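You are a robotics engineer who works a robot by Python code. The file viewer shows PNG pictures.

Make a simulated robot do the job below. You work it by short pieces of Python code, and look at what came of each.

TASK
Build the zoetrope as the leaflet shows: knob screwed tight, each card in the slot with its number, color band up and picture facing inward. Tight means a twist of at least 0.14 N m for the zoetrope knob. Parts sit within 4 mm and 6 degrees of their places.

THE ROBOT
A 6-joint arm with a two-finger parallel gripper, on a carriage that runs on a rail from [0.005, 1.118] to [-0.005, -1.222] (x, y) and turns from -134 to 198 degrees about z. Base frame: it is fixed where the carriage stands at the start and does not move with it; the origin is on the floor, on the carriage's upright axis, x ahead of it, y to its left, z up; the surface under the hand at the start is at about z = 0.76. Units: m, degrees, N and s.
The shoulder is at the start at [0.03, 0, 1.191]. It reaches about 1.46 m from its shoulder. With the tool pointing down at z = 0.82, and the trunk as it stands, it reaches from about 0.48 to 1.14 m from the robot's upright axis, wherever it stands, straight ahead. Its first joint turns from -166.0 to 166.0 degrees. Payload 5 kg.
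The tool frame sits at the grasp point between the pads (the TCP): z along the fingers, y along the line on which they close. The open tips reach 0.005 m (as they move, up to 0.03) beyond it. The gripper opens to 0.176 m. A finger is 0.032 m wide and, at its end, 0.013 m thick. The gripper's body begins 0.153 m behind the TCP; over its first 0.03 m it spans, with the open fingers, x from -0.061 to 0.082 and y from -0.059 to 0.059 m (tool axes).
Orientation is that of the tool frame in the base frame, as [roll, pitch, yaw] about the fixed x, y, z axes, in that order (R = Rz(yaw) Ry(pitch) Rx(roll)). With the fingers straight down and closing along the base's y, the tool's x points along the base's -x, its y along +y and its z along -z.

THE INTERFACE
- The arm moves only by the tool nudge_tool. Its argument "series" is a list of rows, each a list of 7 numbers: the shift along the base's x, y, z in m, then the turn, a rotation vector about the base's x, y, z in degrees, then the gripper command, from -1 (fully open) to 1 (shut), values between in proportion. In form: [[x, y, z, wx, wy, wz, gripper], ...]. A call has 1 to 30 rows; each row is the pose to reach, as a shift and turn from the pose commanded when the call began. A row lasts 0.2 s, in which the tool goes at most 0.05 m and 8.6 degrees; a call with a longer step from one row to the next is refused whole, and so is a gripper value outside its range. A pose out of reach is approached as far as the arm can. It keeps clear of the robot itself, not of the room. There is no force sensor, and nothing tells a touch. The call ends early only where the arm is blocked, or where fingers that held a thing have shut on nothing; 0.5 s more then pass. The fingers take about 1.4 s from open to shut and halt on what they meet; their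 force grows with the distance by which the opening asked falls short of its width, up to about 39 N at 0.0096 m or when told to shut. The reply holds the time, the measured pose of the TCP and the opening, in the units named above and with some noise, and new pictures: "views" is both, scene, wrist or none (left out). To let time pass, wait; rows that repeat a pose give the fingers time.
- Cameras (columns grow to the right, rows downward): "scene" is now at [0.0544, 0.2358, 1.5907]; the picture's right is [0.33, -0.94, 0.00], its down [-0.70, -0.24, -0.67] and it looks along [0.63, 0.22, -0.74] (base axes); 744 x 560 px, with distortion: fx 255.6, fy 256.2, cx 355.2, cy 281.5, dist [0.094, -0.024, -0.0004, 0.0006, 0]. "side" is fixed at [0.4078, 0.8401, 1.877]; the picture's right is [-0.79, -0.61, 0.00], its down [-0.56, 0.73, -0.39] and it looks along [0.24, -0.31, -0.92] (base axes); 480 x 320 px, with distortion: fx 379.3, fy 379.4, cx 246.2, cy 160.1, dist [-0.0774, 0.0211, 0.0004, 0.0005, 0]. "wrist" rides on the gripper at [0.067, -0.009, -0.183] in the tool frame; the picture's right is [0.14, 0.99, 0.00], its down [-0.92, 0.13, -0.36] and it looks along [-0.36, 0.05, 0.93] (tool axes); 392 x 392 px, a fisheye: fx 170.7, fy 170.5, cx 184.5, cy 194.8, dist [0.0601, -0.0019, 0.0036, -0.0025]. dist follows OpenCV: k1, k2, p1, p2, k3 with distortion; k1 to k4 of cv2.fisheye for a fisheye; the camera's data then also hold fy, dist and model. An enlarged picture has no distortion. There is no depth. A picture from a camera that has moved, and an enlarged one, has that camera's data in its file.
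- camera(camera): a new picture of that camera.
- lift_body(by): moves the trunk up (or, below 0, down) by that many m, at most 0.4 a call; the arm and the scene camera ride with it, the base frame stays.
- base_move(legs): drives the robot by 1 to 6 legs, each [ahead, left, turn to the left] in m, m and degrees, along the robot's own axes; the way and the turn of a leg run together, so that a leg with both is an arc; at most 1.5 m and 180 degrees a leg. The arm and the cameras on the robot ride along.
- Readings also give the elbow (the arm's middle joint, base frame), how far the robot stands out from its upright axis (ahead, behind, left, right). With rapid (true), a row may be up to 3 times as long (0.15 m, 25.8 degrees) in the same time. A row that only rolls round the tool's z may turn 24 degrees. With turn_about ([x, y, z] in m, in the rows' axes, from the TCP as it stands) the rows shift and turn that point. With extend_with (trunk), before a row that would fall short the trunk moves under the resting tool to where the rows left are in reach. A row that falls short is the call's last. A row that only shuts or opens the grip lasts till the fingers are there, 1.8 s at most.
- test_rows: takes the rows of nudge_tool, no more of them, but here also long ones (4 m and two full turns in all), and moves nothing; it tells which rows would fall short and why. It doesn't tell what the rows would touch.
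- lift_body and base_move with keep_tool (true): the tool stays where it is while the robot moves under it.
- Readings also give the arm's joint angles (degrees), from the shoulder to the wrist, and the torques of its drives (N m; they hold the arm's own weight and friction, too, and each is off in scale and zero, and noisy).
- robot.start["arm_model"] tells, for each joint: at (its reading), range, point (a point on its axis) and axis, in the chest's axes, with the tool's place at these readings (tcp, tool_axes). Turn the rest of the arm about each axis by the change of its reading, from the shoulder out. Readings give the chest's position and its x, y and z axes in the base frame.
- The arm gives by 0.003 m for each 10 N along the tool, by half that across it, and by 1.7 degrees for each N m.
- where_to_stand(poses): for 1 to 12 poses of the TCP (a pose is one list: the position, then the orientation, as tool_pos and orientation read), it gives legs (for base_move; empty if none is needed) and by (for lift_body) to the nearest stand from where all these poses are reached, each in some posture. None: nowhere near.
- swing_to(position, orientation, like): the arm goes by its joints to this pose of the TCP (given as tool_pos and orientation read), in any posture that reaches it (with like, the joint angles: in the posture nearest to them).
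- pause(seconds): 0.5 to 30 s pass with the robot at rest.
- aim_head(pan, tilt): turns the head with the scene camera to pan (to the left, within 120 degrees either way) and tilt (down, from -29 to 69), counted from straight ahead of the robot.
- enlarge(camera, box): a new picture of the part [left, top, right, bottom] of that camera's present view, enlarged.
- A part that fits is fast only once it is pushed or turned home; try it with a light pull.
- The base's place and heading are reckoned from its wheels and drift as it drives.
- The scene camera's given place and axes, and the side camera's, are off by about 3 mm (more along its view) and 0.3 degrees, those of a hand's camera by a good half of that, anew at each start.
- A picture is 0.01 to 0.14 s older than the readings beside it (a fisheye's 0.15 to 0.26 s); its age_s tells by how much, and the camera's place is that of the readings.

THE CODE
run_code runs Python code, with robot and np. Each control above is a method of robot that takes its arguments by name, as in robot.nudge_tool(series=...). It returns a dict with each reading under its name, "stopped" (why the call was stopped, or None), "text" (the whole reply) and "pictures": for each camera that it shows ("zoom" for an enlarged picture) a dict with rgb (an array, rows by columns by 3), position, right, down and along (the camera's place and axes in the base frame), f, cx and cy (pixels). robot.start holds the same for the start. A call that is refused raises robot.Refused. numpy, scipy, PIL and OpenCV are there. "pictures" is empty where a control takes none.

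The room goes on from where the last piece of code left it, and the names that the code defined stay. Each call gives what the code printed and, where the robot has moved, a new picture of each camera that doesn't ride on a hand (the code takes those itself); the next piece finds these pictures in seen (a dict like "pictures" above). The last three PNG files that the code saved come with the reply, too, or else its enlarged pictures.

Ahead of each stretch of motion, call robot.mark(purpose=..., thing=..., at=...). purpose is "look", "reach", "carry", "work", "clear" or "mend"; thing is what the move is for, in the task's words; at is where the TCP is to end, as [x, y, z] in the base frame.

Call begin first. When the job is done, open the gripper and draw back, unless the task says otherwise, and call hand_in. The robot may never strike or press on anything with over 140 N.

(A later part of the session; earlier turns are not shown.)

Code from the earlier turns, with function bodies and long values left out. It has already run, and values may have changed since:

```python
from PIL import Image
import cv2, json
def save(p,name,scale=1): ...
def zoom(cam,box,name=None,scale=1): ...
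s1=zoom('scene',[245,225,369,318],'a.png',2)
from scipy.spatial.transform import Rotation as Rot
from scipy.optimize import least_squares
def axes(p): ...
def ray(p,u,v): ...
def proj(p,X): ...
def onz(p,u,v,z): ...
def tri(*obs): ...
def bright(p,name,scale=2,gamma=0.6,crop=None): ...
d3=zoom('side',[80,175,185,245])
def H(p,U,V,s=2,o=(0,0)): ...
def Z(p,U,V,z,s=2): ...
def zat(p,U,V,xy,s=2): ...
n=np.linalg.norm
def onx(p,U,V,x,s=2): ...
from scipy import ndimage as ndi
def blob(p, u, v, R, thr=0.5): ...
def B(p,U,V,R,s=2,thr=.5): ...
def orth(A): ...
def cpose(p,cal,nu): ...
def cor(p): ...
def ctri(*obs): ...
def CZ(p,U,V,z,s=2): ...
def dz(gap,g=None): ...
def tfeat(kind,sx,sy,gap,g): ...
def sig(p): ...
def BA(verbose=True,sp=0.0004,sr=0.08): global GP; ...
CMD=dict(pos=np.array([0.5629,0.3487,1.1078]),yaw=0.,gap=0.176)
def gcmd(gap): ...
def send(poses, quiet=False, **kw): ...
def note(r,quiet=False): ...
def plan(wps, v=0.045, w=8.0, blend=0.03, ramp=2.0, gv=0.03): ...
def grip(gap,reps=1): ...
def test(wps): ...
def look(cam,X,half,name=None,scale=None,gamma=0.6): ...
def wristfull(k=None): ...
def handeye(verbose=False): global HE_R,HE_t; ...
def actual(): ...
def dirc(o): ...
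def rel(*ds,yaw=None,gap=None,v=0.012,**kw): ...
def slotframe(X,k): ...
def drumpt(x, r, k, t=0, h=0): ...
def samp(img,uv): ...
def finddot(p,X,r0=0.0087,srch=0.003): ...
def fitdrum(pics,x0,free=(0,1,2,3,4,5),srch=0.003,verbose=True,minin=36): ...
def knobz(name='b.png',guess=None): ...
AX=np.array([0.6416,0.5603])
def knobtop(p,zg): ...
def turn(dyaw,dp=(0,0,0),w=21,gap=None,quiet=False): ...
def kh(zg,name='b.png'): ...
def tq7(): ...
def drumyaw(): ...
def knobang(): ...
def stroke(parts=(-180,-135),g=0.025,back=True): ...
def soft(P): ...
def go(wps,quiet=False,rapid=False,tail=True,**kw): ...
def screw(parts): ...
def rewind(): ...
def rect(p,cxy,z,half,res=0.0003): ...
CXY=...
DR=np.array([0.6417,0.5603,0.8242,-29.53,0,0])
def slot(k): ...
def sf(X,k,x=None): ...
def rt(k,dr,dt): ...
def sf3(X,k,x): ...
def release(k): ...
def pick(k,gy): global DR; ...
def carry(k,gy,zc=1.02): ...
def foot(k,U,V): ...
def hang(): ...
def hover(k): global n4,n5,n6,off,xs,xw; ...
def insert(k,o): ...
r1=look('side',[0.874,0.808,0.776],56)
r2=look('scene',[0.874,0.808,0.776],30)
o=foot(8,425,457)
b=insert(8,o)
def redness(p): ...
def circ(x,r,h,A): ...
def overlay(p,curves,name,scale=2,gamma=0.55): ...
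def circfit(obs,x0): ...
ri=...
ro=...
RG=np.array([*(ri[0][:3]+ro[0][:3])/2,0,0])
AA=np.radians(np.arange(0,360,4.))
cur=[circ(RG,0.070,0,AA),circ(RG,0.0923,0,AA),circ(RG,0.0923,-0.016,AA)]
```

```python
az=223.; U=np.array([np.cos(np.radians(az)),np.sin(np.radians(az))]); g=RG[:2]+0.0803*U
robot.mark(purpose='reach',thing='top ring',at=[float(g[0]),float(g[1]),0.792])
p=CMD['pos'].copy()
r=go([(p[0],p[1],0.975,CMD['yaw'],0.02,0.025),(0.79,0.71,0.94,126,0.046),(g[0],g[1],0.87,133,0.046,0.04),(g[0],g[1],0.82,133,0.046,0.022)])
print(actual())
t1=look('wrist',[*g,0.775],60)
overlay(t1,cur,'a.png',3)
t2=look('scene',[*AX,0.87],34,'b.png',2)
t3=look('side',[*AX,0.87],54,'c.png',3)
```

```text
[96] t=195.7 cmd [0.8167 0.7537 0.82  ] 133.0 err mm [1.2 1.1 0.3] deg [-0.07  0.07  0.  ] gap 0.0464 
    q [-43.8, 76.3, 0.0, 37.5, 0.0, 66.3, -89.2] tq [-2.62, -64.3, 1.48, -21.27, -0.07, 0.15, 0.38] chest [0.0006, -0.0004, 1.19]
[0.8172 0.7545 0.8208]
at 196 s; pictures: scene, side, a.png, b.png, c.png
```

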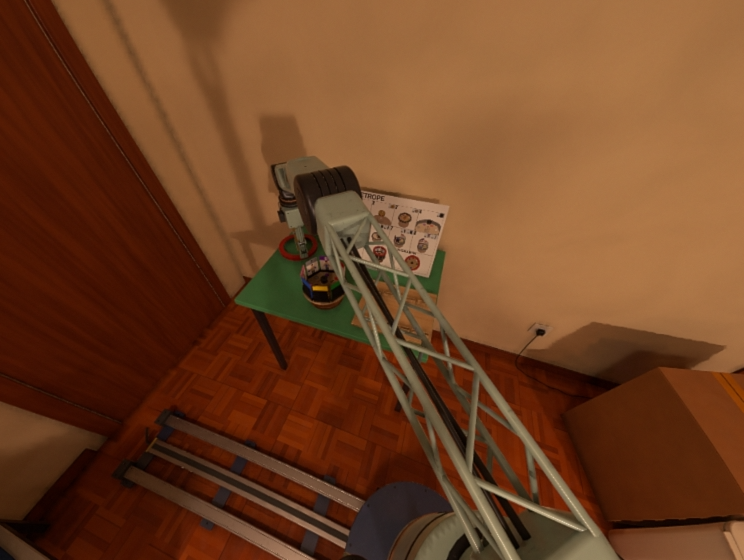

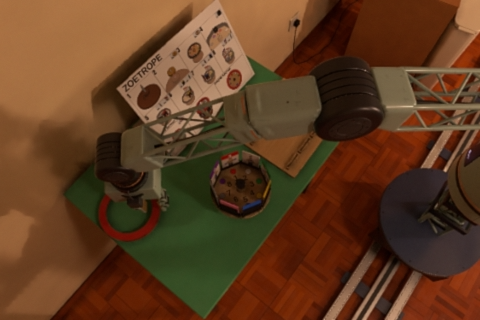

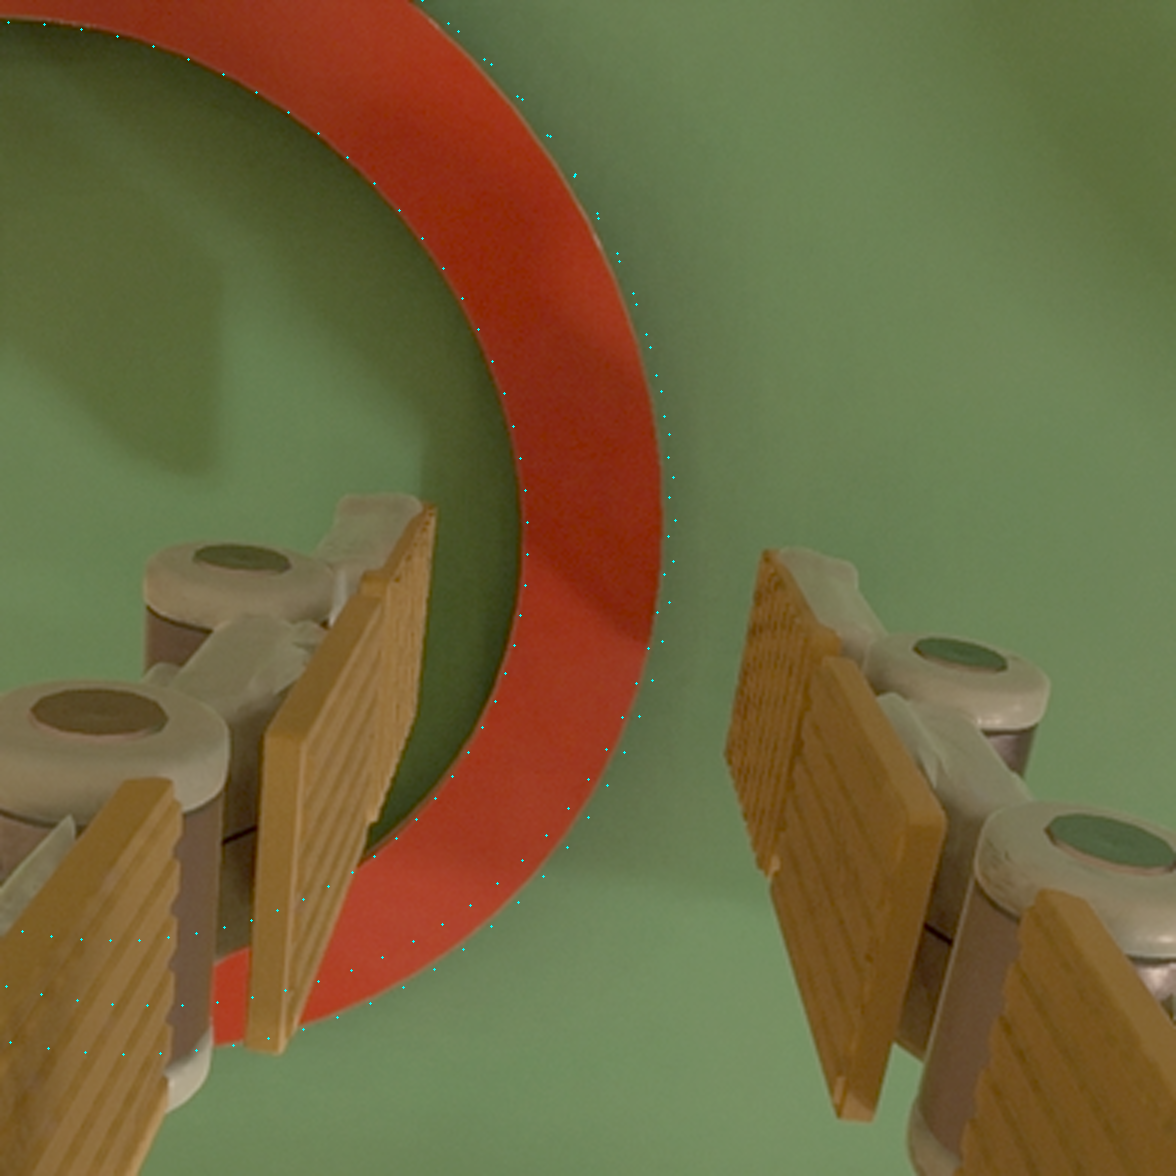

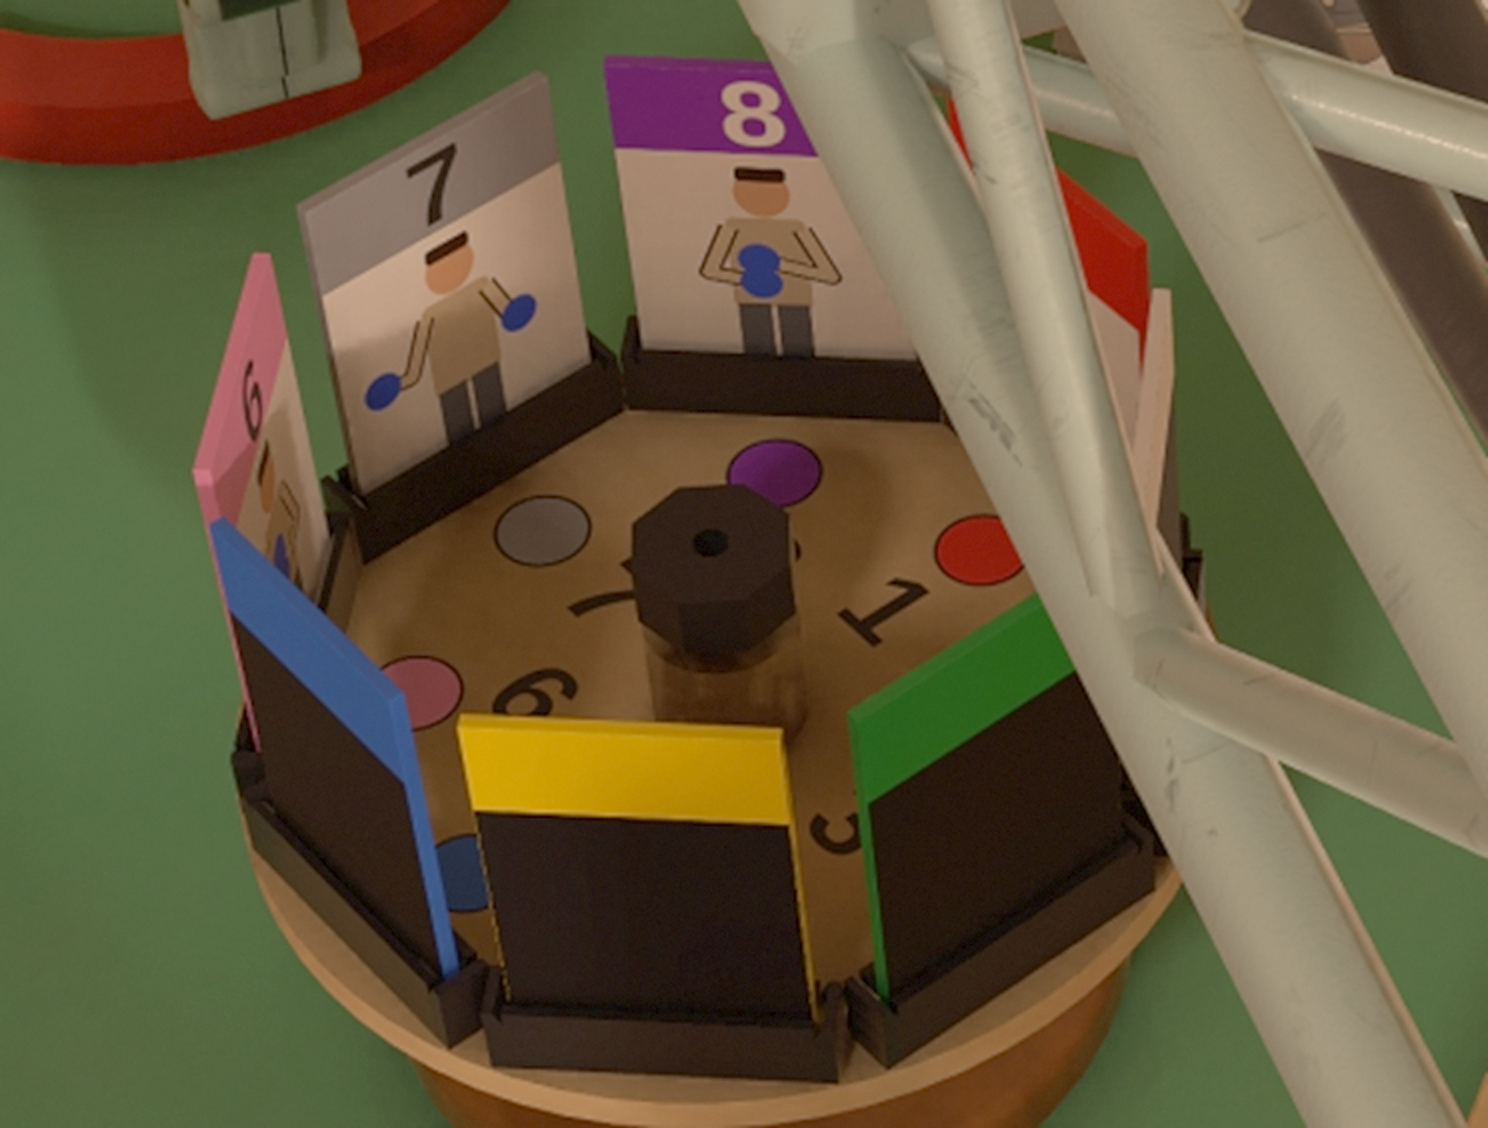

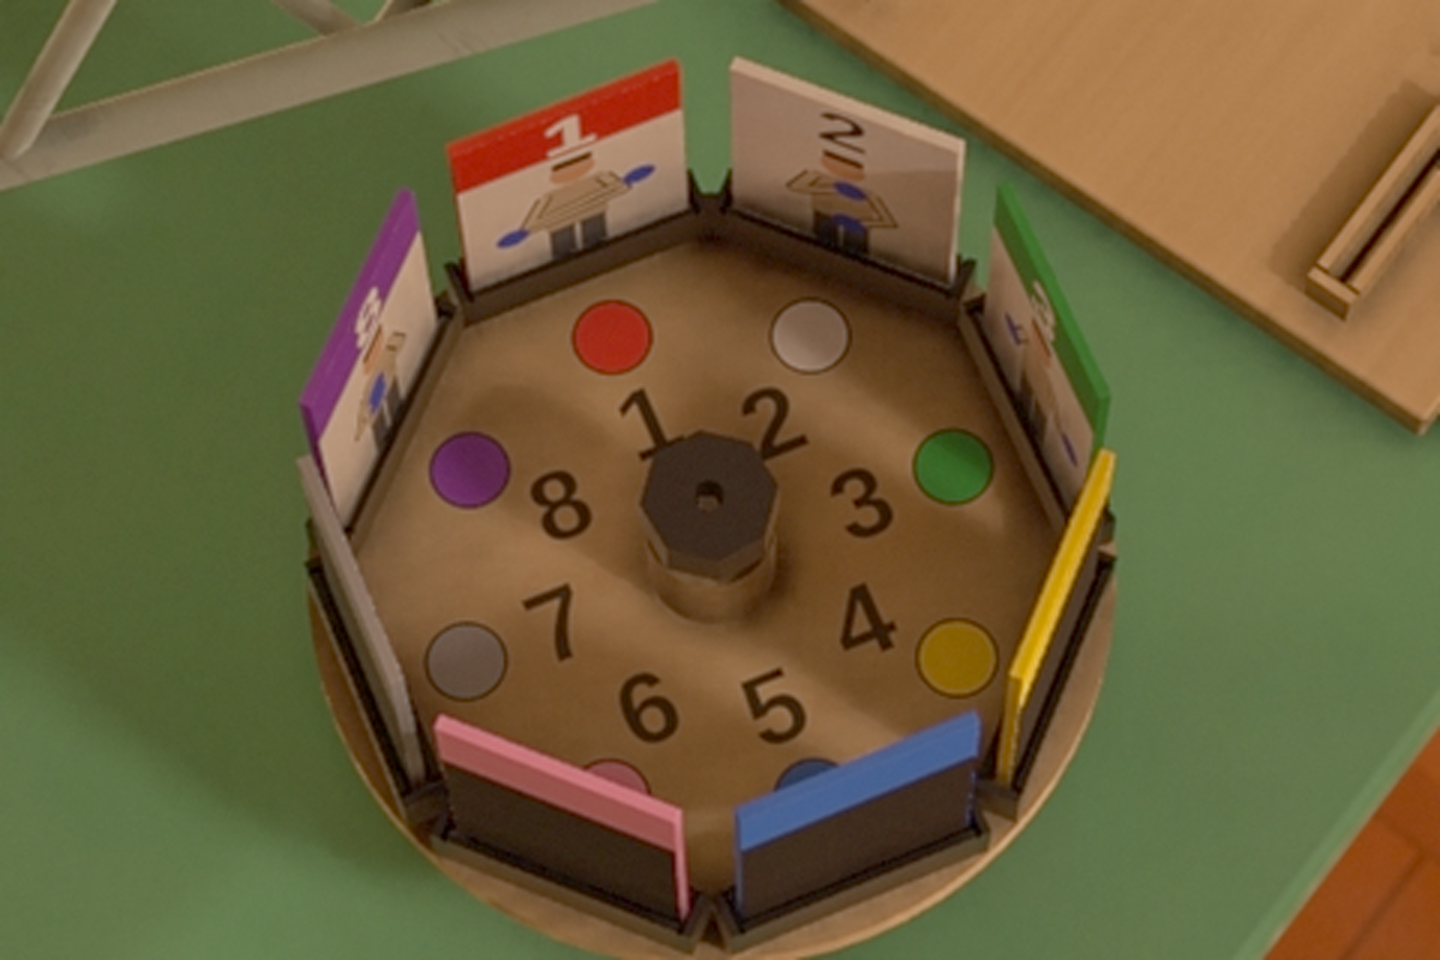

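```python
x,_=fitdrum([t2,t3],DR,verbose=False,minin=44); print(x); DR[:4]=x[:4]
tops={1:[(447,144),(676,58)],2:[(736,57),(966,141)],3:[(1009,184),(1111,394)],4:[(1116,455),(1021,677)],5:[(980,722),(741,819)],6:[(679,823),(435,728)],7:[(391,679),(296,461)],8:[(301,404),(400,190)]}
for k,v in tops.items():
    P=[CZ(t3,*q,DR[2]+0.084,3) for q in v]; print(k,[sf(X,k)[:2] for X in P],[round(n(X[:2]-DR[:2])*1000,1) for X in P])
for k,o in {4:[H(t2,458,726),H(t3,1021,677,3)],3:[H(t2,858,722),H(t3,1111,394,3)],5:[H(t2,388,703),H(t3,980,722,3)],6:[H(t2,194,470),H(t3,679,823,3)],7:[H(t2,538,71),H(t3,296,461,3)],8:[H(t2,604,56),H(t3,301,404,3)],1:[H(t2,1147,241),H(t3,676,58,3)],2:[H(t2,1171,290),H(t3,736,57,3)]}.items(): print(k,sf(ctri(*o)[0],k))
p=CMD['pos'].copy()
r=go([(p[0],p[1],0.7915,133,0.038,0.014)],ramp=1.2,tail=False)
r=grip(0.012)
print(actual())
t1=look('wrist',RG[:3]+[*(0.03*U),0],80)
overlay(t1,cur,'a.png',3)
```

```text
[  0.6414   0.5605   0.8244 -29.2847  -0.268    0.032 ]
1 [array([80.01, 25.46]), array([ 79.66, -26.35])] [np.float64(84.0), np.float64(83.9)]
2 [array([79.94, 26.03]), array([ 80.13, -26.05])] [np.float64(84.1), np.float64(84.3)]
3 [array([79.4 , 25.74]), array([ 79.66, -25.36])] [np.float64(83.5), np.float64(83.6)]
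4 [array([79.9, 26.3]), array([ 78.93, -25.25])] [np.float64(84.1), np.float64(82.9)]
5 [array([79.06, 26.6 ]), array([ 78.94, -25.13])] [np.float64(83.4), np.float64(82.8)]
6 [array([78.96, 26.98]), array([ 79.19, -25.71])] [np.float64(83.4), np.float64(83.3)]
7 [array([78.58, 24.85]), array([ 79.67, -26.12])] [np.float64(82.4), np.float64(83.8)]
8 [array([78.97, 26.13]), array([ 79.47, -25.25])] [np.float64(83.2), np.float64(83.4)]
4 [ 79.09 -25.59  84.57]
3 [ 79.52 -25.66  84.47]
5 [79.53 26.45 84.66]
6 [79.08 26.98 85.28]
7 [ 79.66 -26.15  83.99]
8 [78.75 26.43 84.72]
1 [ 79.21 -26.2   84.82]
2 [79.64 25.9  84.64]
[97] t=196.9 cmd [0.8167 0.7537 0.7915] 133.0 err mm [ 0.2 -0.5  1.2] deg [ 0. -0.  0.] gap 0.0389 
    q [-43.8, 77.7, 0.0, 37.5, 0.0, 64.7, -89.1] tq [-3.0, -62.3, 1.82, -20.79, -0.07, 0.03, 0.35] chest [0.0005, -0.0005, 1.19]
[98] t=197.7 cmd [0.8167 0.7537 0.7915] 133.0 err mm [ 0.6 -0.1  0.7] deg [-0.14  0.   -0.  ] gap 0.0224 
    q [-43.8, 77.8, 0.0, 37.4, -0.1, 64.8, -89.1] tq [-3.1, -63.46, 1.91, -20.98, -0.09, 0.1, 0.35] chest [0.0006, -0.0004, 1.19]
[0.8167 0.7548 0.7915]
at 198 s; pictures: scene, side, a.png
```

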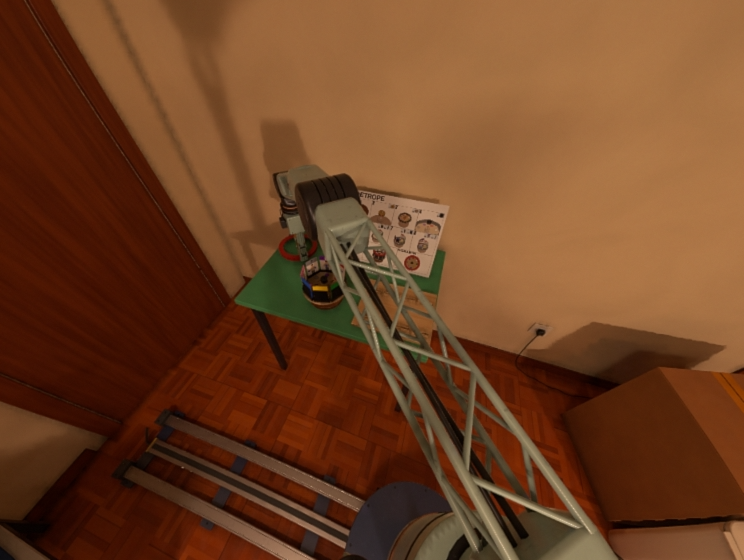

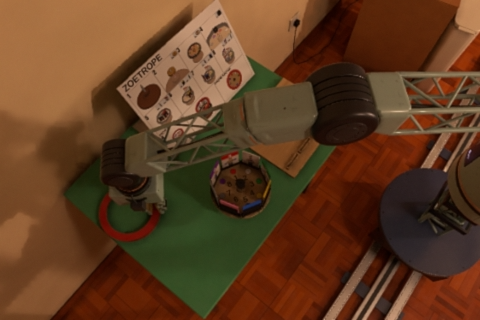

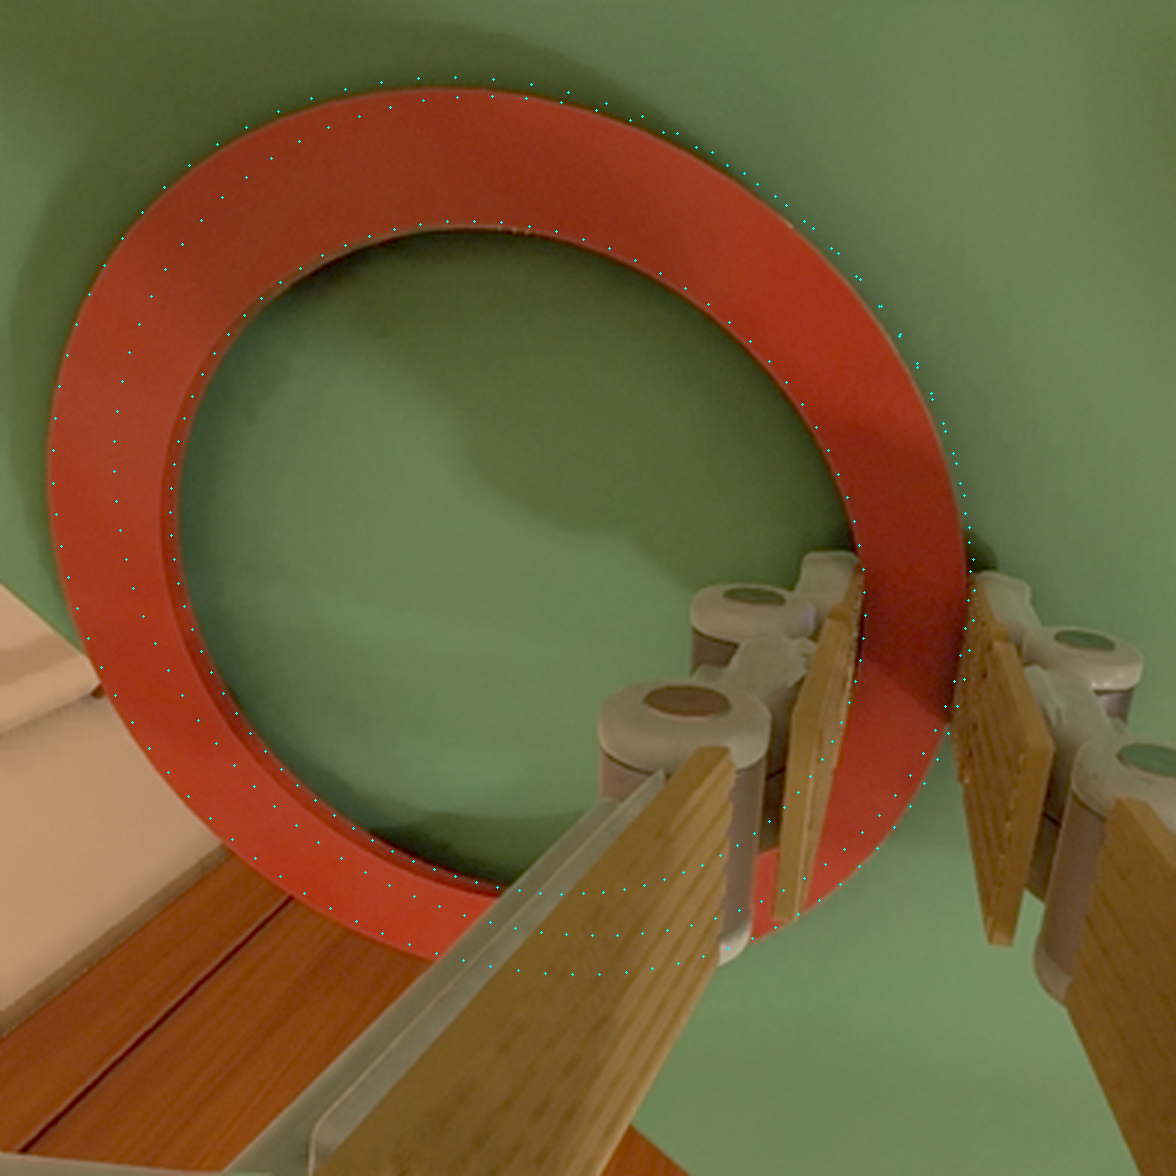

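```python
g2_=DR[:2]+0.0803*U
robot.mark(purpose='carry',thing='top ring',at=[float(g2_[0]),float(g2_[1]),0.93])
p=CMD['pos'].copy()
r=go([(p[0]-0.002,p[1]-0.002,0.83,133,0.012,0.018),(0.75,0.683,0.985,133,0.012,0.038),(*g2_,0.985,133,0.012,0.038),(*g2_,0.953,133,0.012,0.012)])
print(actual())
RH=np.array([*DR[:2],0.953-0.0165,0,0])
def rcur(x): return [circ(x,0.0702,0,AA),circ(x,0.0921,0,AA)]
u1=look('wrist',RH[:3]+[*(0.03*U),0],80); overlay(u1,rcur(RH),'a.png',3)
u2=look('scene',[*AX,0.90],38); overlay(u2,rcur(RH),'b.png',2)
u3=look('side',[*AX,0.92],60); overlay(u3,rcur(RH),'c.png',3)
```

```text
[99] t=202.0 cmd [0.5827 0.5057 0.953 ] 133.0 err mm [-0.8  0.5  0.5] deg [-0.07  0.07  0.  ] gap 0.0224 
    q [-42.5, 40.4, 0.0, 106.6, -0.1, 33.1, -90.3] tq [-2.78, -44.35, 1.83, -14.2, -0.02, 0.06, 0.28] chest [0.0007, -0.0003, 1.19]
[0.5815 0.5053 0.9536]
at 202 s; pictures: scene, side, a.png, b.png, c.png
```

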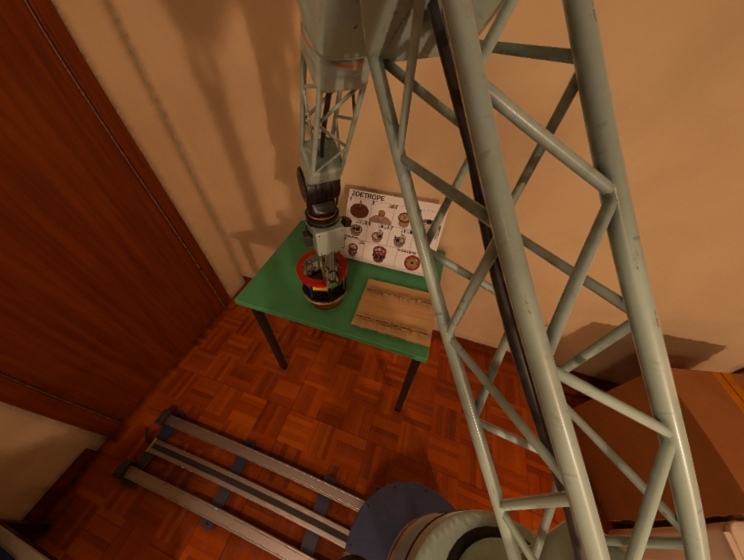

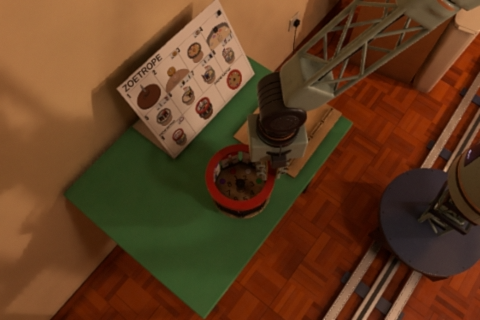

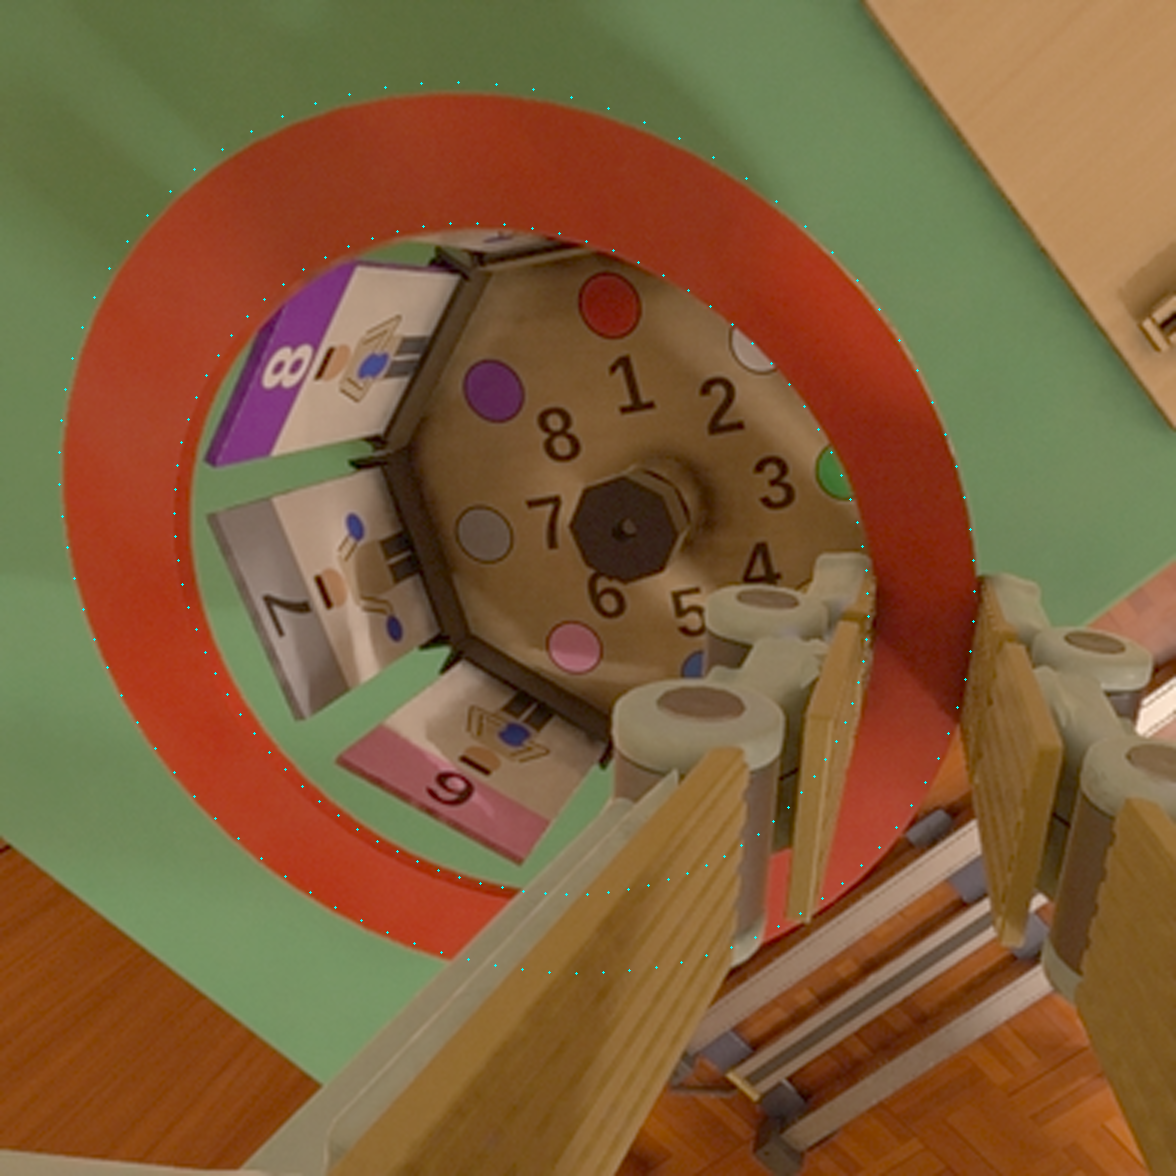

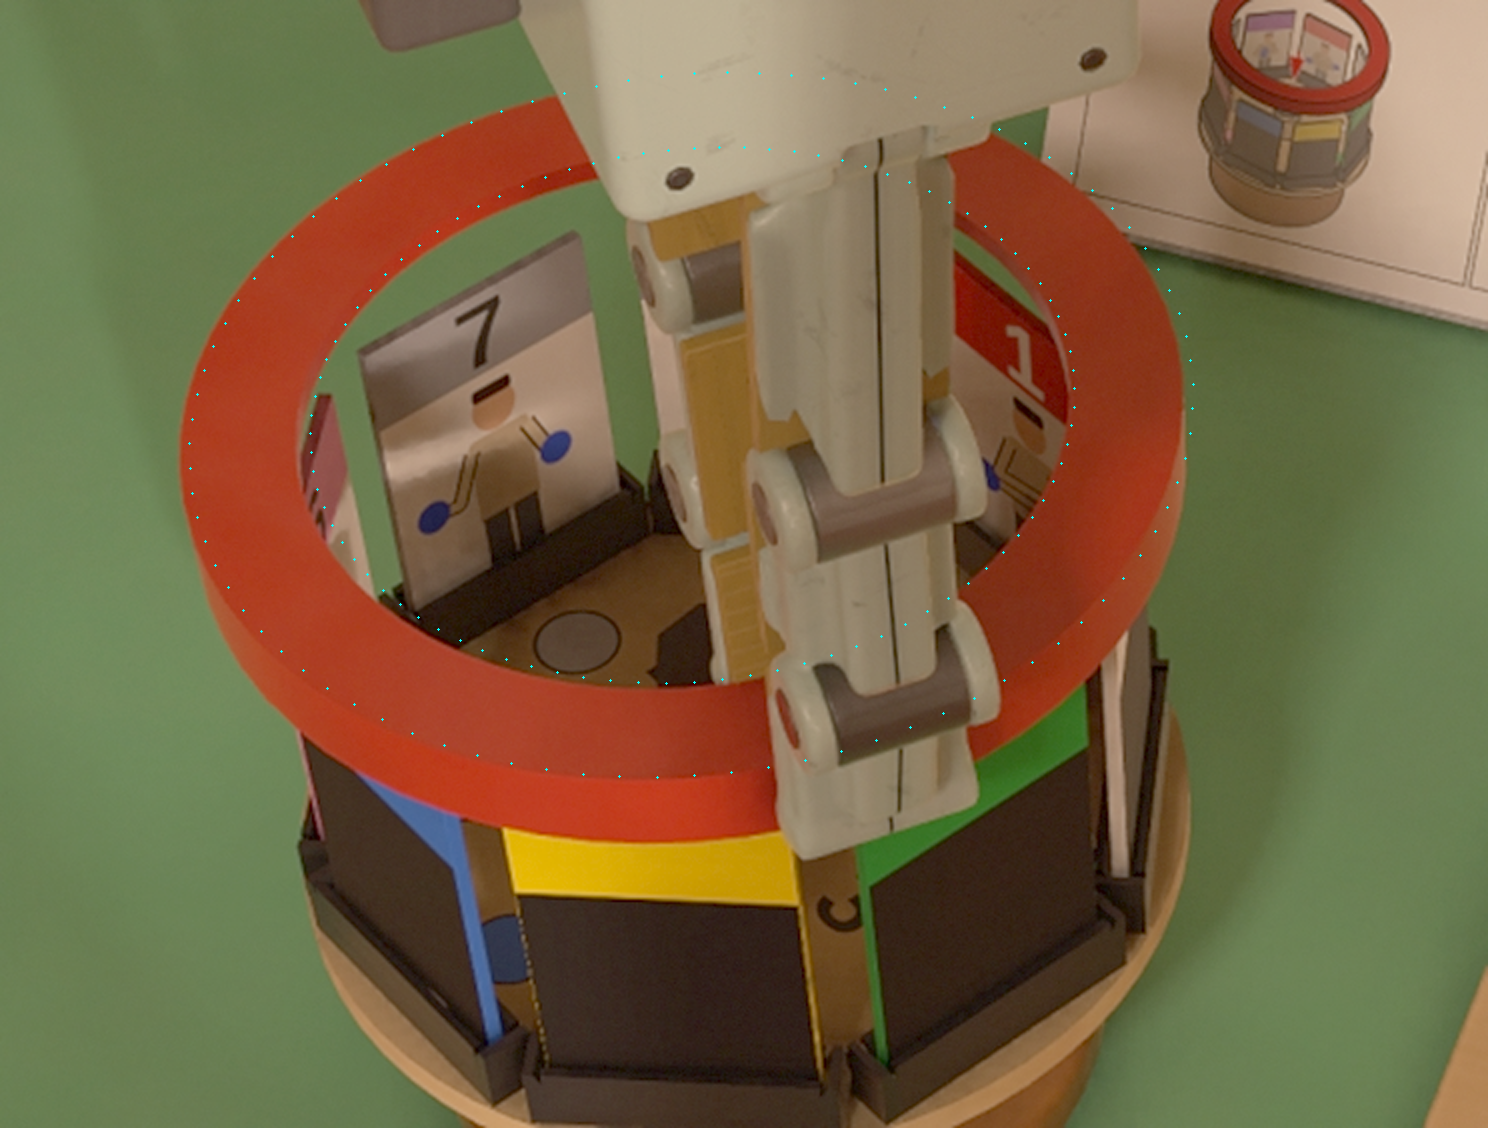

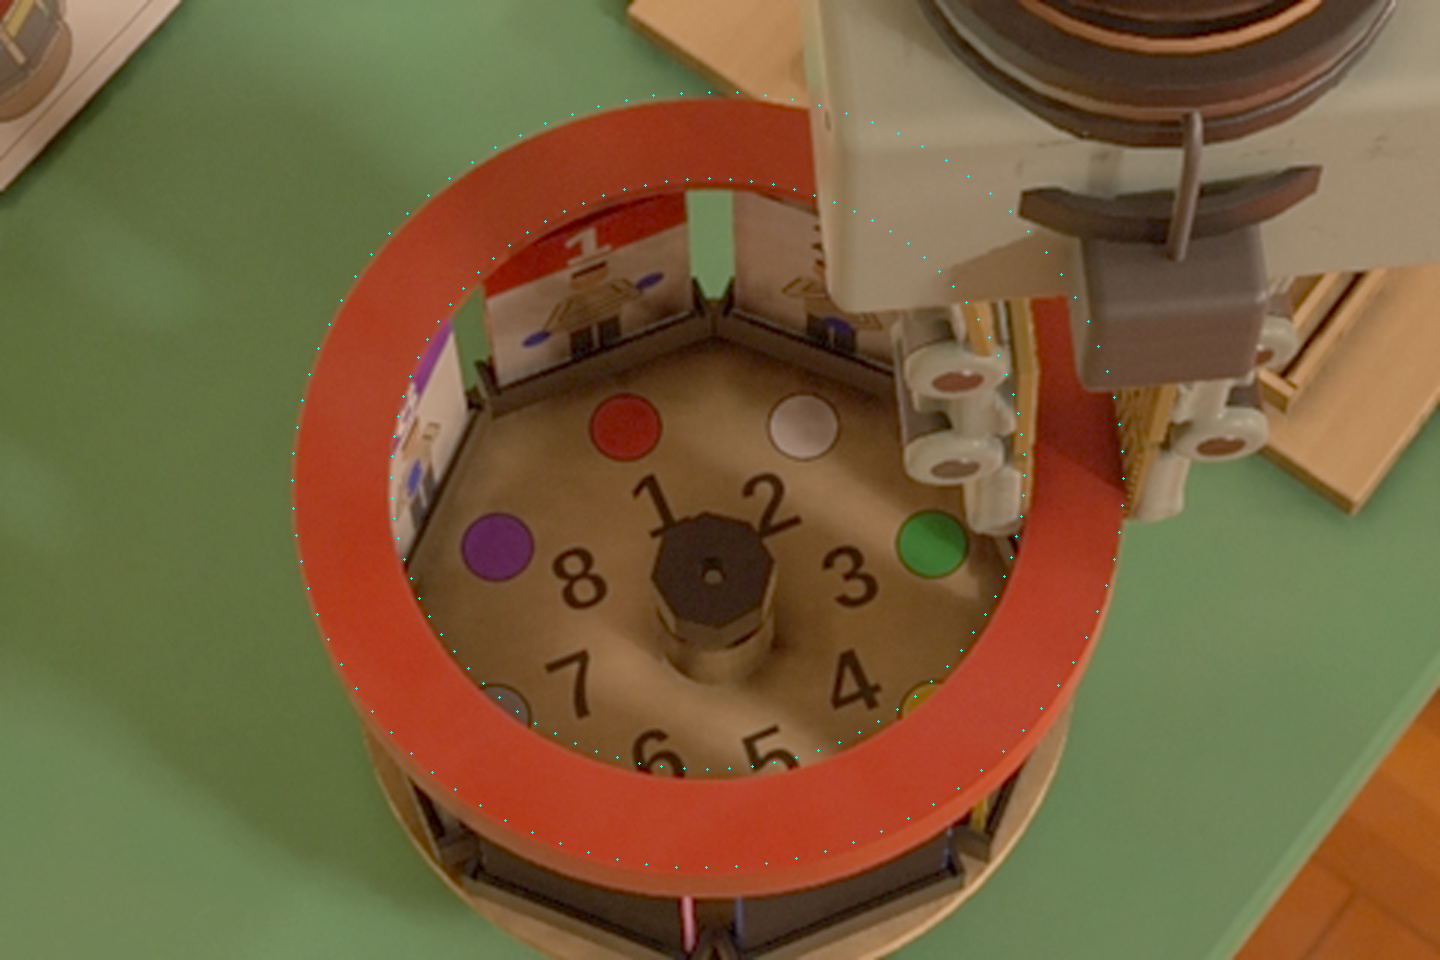

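```python
def ringedges(p,x,Ri=0.070,Ro=0.0918,W=0.003):
    c=cor(p); a=p['rgb'].astype(float)
    if '_ch' not in p: p['_ch']=[ndi.spline_filter(a[...,i]) for i in range(3)]
    out=[]
    for A in np.radians(np.arange(0,360,3.)):
        nrm=np.array([np.cos(A),np.sin(A),0])
        for r0,sg,hh in ((Ri,-1,-0.005),(Ro,1,-0.016)):
            P=circ(x,r0,0,np.array(A)); h=hh if sg*nrm@(c['position']-P)>0 else 0
            rr=r0+sg*np.linspace(-W,W,61); uv=proj(c,circ(x,rr,h,A+0*rr))
            if uv.min()<2 or uv[:,0].max()>a.shape[1]-3 or uv[:,1].max()>a.shape[0]-3: continue
            col=np.stack([samp(ch,uv) for ch in p['_ch']],1); i,o=col[:5].mean(0),col[-5:].mean(0)
            if not(i[0]>2.6*i[1] and o[0]<1.9*o[1]): continue
            f=(col-i)@(o-i)/((o-i)@(o-i)); j=np.argmax(f>0.5)
            if j<3 or j>58: continue
            w=(0.5-f[j-1])/(f[j]-f[j-1]); q=uv[j-1]*(1-w)+uv[j]*w; out.append((*ray(c,*q),sg,h))
    return out
def fitring(pics,x):
    x=np.array([*x[:5],0.070,0.0918])
    for it in range(3):
        E=sum([ringedges(p,x,x[5],x[6],0.004 if it==0 else 0.0022) for p in pics],[])
        O=np.array([e[0] for e in E]);D=np.array([e[1] for e in E]);S=np.array([e[2] for e in E]);Hh=np.array([e[3] for e in E])
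        def res(y):
            R=Rot.from_rotvec([y[3],y[4],0],degrees=True).as_matrix(); o=(O-y[:3])@R; d=D@R
            P=o+d*((Hh-o[:,2])/d[:,2])[:,None]
            return np.r_[(n(P[:,:2],axis=1)-np.where(S<0,y[5],y[6]))/0.0002,(y[5]-.07)/.0002,(y[6]-.0918)/.0002]
        s=least_squares(res,x,x_scale=[1e-3]*3+[1,1,1e-3,1e-3],loss='cauchy'); x=s.x
    print('ring',x,len(E),np.median(abs(s.fun))*0.2); return x
xr=fitring([u2,u3],RH); xr2=fitring([u1],RH); fitring([r1,r2],RG)
xw,_=fitdrum([u1],DR,free=(0,1,2,3),verbose=False,minin=50); x,_=fitdrum([u2,u3],DR,free=(0,1,2,3),verbose=False,minin=50); print(xw,x)
tc=np.mean([CZ(t3,*q,DR[2]+0.0846,3) for v in tops.values() for q in v],0); print(tc)
```

```text
ring [ 0.6401  0.5618  0.9363  0.1239 -0.1814  0.071   0.0923] 251 0.10999204539580143
ring [ 0.6397  0.5607  0.9378 -0.0367  0.0551  0.0708  0.0917] 165 0.052212293375861196
ring [ 0.876   0.809   0.7749 -0.1128  0.0553  0.0708  0.0924] 464 0.12971059708258986
[  0.6414   0.5597   0.8235 -29.2676   0.       0.    ] [  0.6415   0.5604   0.8242 -29.2109   0.       0.    ]
[0.6413 0.5602 0.909 ]
at 202 s; pictures: none, as the robot has not moved
```

```python
r=rel((0.0014,-0.0013,-0.005),(0.0014,-0.0013,-0.0175),v=0.005,ramp=1,tail=False)
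def ringnow(z):
    global u2,u3
    u2=look('scene',[*AX,0.89],38); u3=look('side',[*AX,0.91],60)
    xr=fitring([u2,u3],[*DR[:2],z,0,0]); x,_=fitdrum([u2,u3],DR,verbose=False,minin=50); print('drum',x); return xr,x
xr,x=ringnow(0.9188)
if xr[2]<0.9205 and max(abs(xr[3:5]))<0.8:
    r=rel((0,0,-(xr[2]-0.9135)-0.001),v=0.003,ramp=1,tail=False)
    xr,x=ringnow(0.9135)
bright(u2,'b.png',2); bright(u3,'c.png',2)
u1=look('wrist',xr[:3]+[*(0.03*U),0],80,'a.png',3)
```

```text
[100] t=203.3 cmd [0.5841 0.5044 0.9355] 133.0 err mm [ 0.6 -1.5 -0.8] deg [-0.07  0.07  0.  ] gap 0.0224 
    q [-42.3, 41.6, 0.0, 107.0, -0.1, 31.4, -90.5] tq [-3.39, -44.98, 2.02, -13.79, -0.03, 0.14, 0.26] chest [0.0007, -0.0003, 1.19]
ring [ 0.6413  0.5591  0.918   0.0709 -0.2627  0.0709  0.0922] 248 0.1529847471255369
drum [  0.6414   0.5605   0.8243 -29.2476  -0.4745  -0.5546]
[101] t=204.2 cmd [0.5841 0.5044 0.93  ] 133.0 err mm [ 0.3 -0.2  0.9] deg [ 0. -0.  0.] gap 0.0224 
    q [-42.3, 42.0, 0.0, 107.1, -0.1, 30.9, -90.5] tq [-3.28, -43.64, 1.54, -13.31, -0.17, 0.2, 0.39] chest [0.0005, -0.0004, 1.19]
ring [ 0.6414  0.5592  0.9136  0.1901 -0.3388  0.0709  0.0922] 264 0.14296386771541633
drum [  0.6414   0.5605   0.8244 -29.2786  -0.3572  -0.5035]
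at 204 s; pictures: scene, side, b.png, c.png, a.png
```

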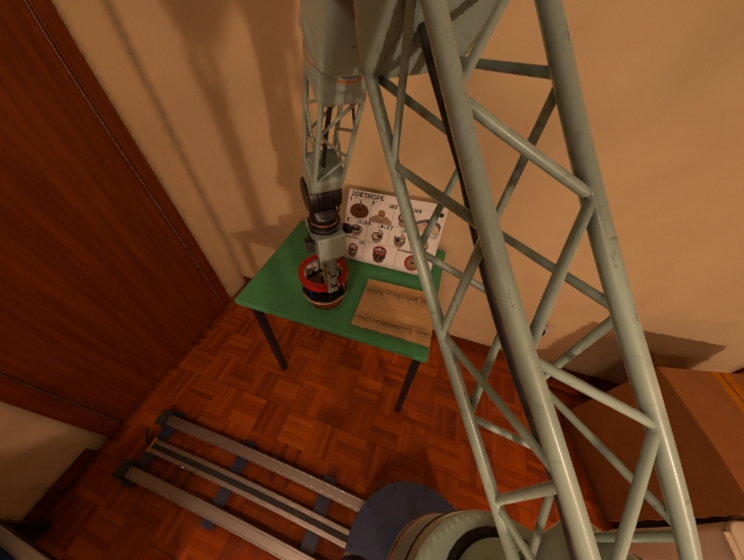

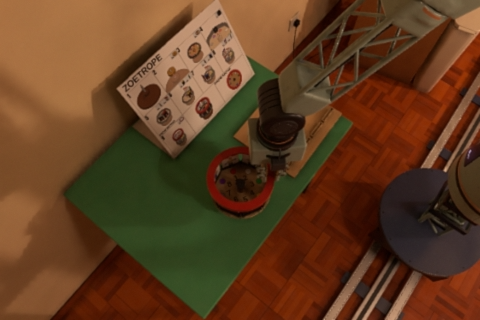

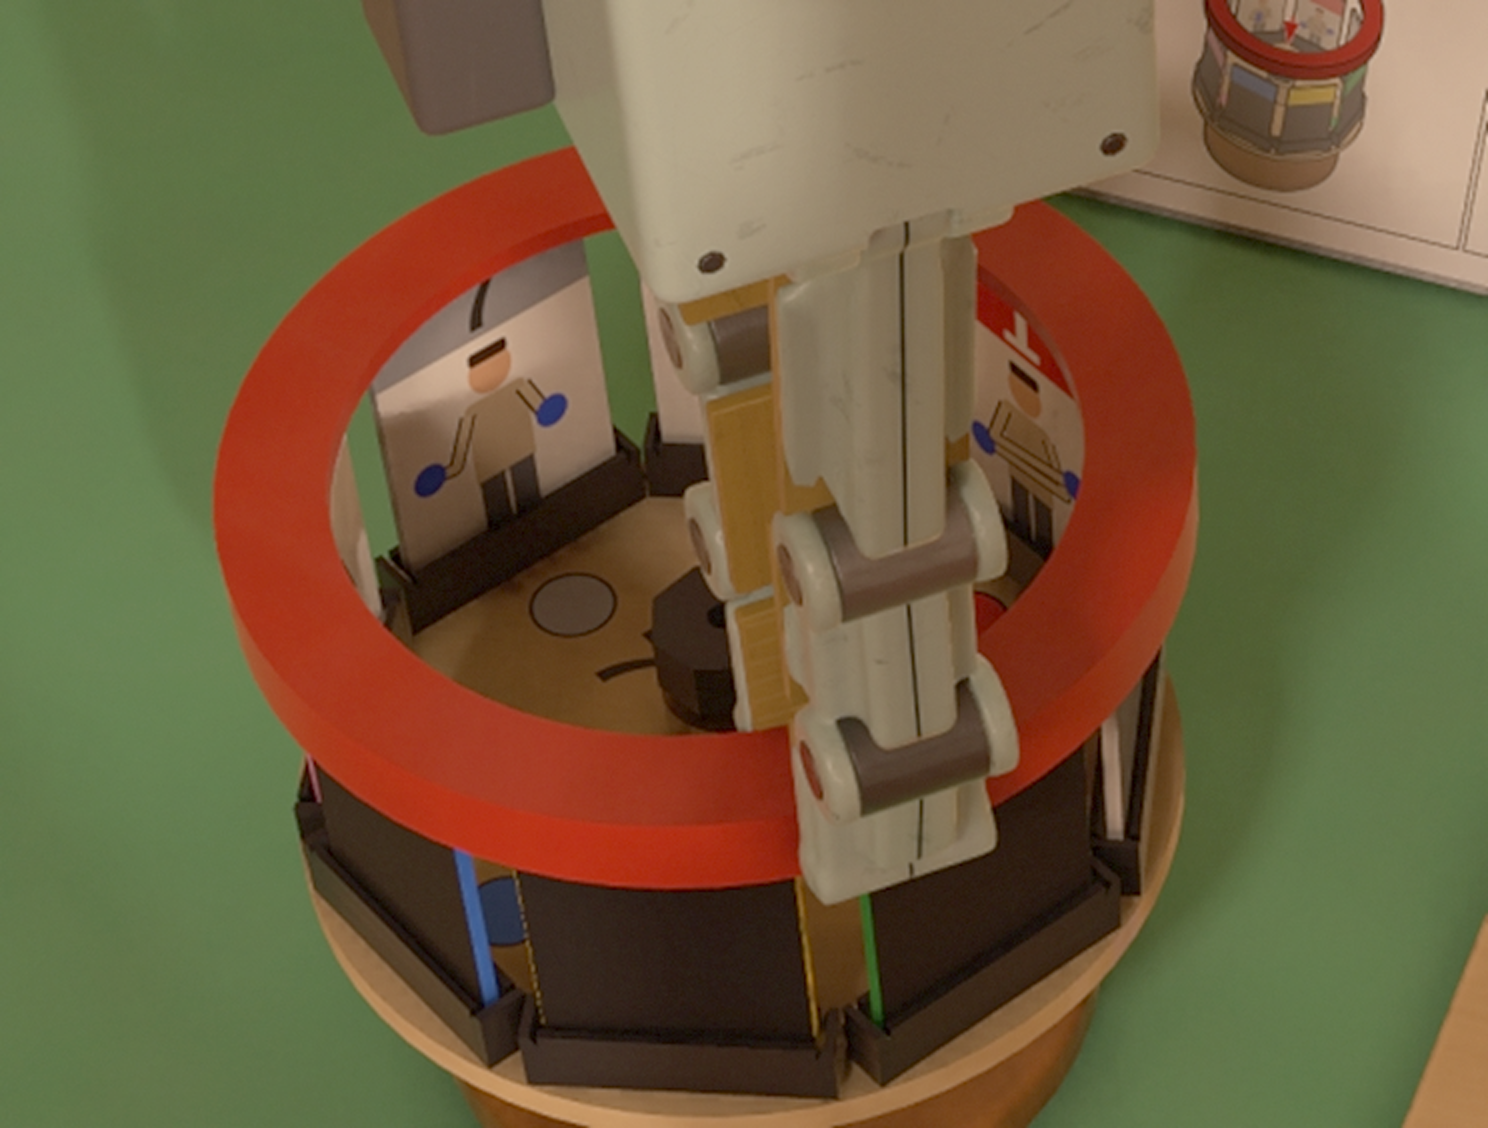

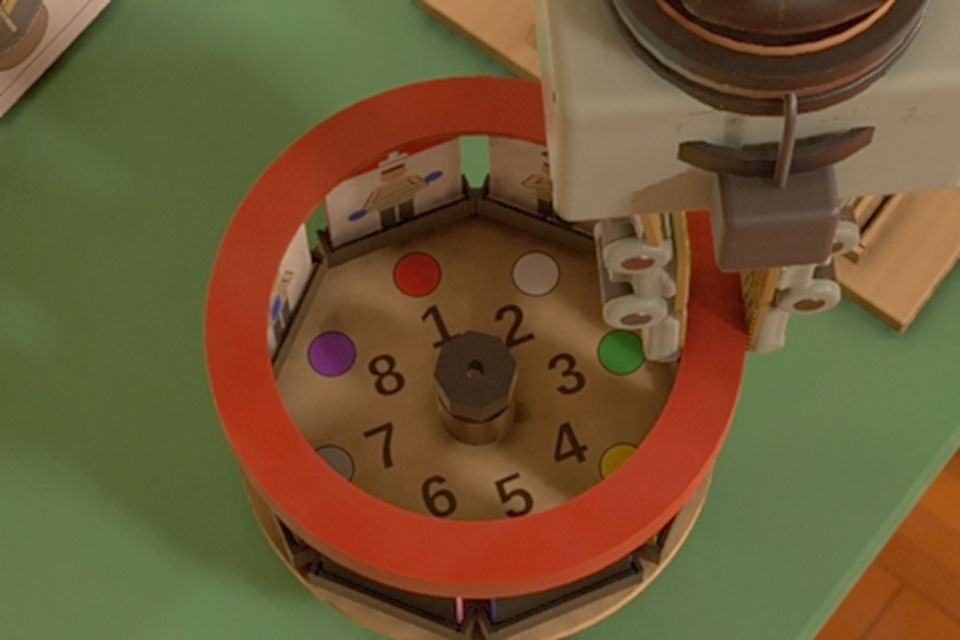

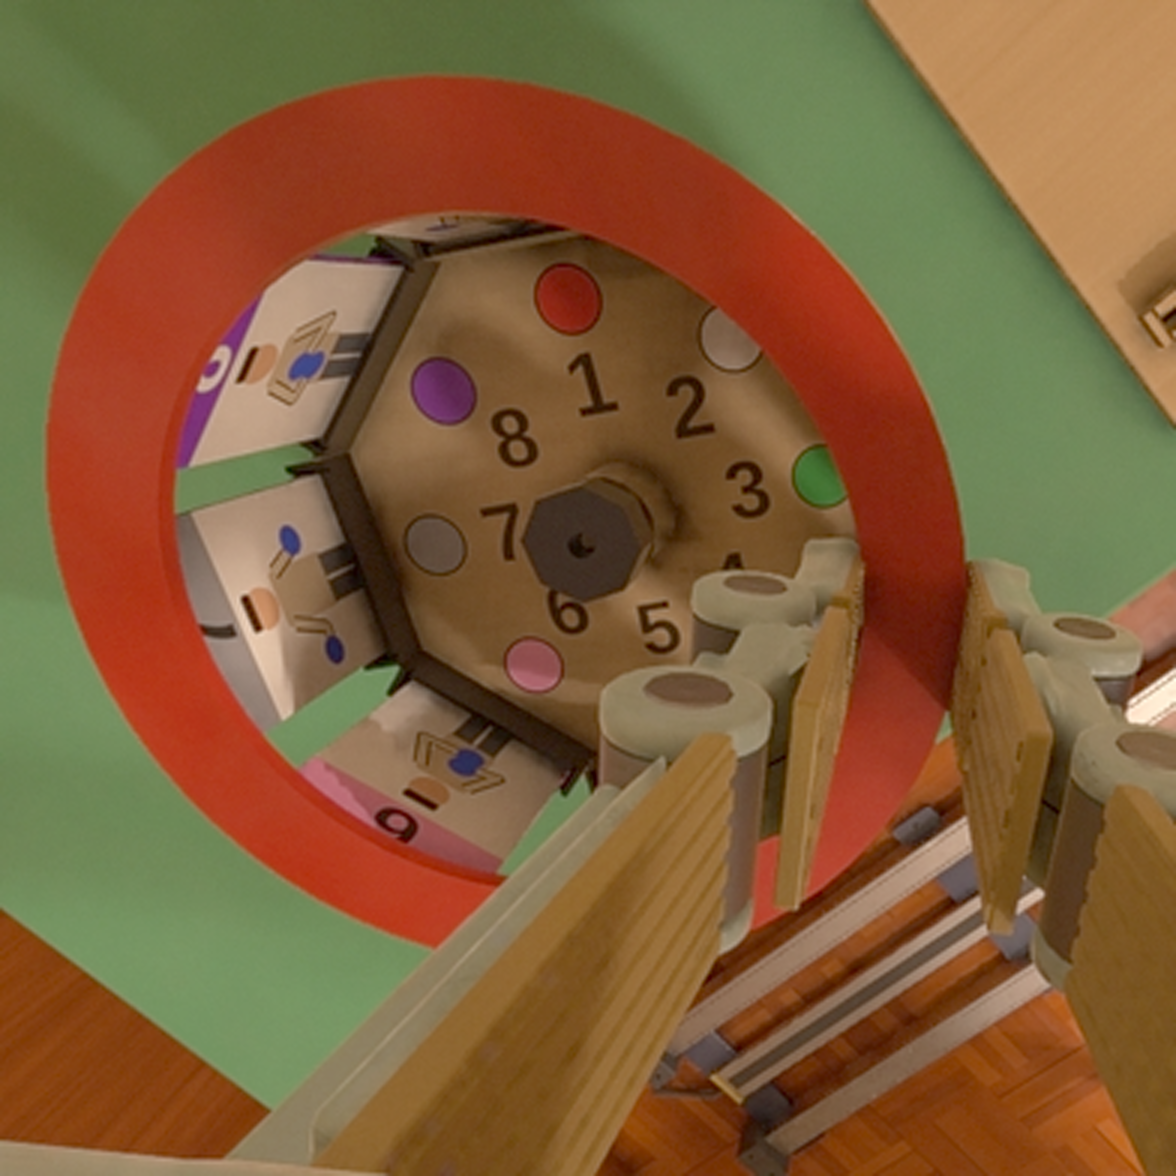

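```python
robot.mark(purpose='clear',thing='top ring',at=[0.565,0.38,1.08])
r=grip(0.042)
p=CMD['pos'].copy()
r=go([(p[0],p[1],0.995,133,0.042,0.025),(0.565,0.38,1.08,133,0.09)],tail=False)
xr,x=ringnow(0.9135)
print('ring minus drum mm',(xr[:3]-x[:3])*1000)
bright(u2,'b.png',2); bright(u3,'c.png',3)
print('knob over floor',(knobtop(look('scene',[*AX,0.868],22),0.868)[0][2]-x[2])*1000)
lf=zoom('scene',[338,180,452,282]); bright(lf,'a.png',2,0.8)
```

```text
[102] t=204.9 cmd [0.5841 0.5044 0.93  ] 133.0 err mm [ 0.3 -0.3  0.8] deg [-0.07 -0.07  0.  ] gap 0.0421 
    q [-42.3, 42.0, 0.0, 107.1, -0.1, 30.8, -90.5] tq [-2.56, -44.49, 1.6, -12.54, -0.07, 0.05, 0.26] chest [0.0006, -0.0004, 1.19]
[103] t=207.0 cmd [0.565 0.38  1.08 ] 133.0 err mm [ 0.2 -0.6  1. ] deg [ 0. -0.  0.] gap 0.0908 
    q [-35.3, 26.2, 0.0, 115.3, 0.0, 38.3, -97.6] tq [-1.93, -34.8, 1.77, -15.49, 0.01, -0.12, 0.19] chest [0.0006, -0.0002, 1.1899]
ring [ 0.6413  0.5592  0.914  -0.089   0.1415  0.071   0.0922] 325 0.14367964687027335
drum [  0.6414   0.5607   0.8247 -29.3723  -0.752    0.0578]
ring minus drum mm [-0.1249 -1.4992 89.3738]
knob over floor 42.98739378079786
at 207 s; pictures: scene, side, b.png, c.png, a.png
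```

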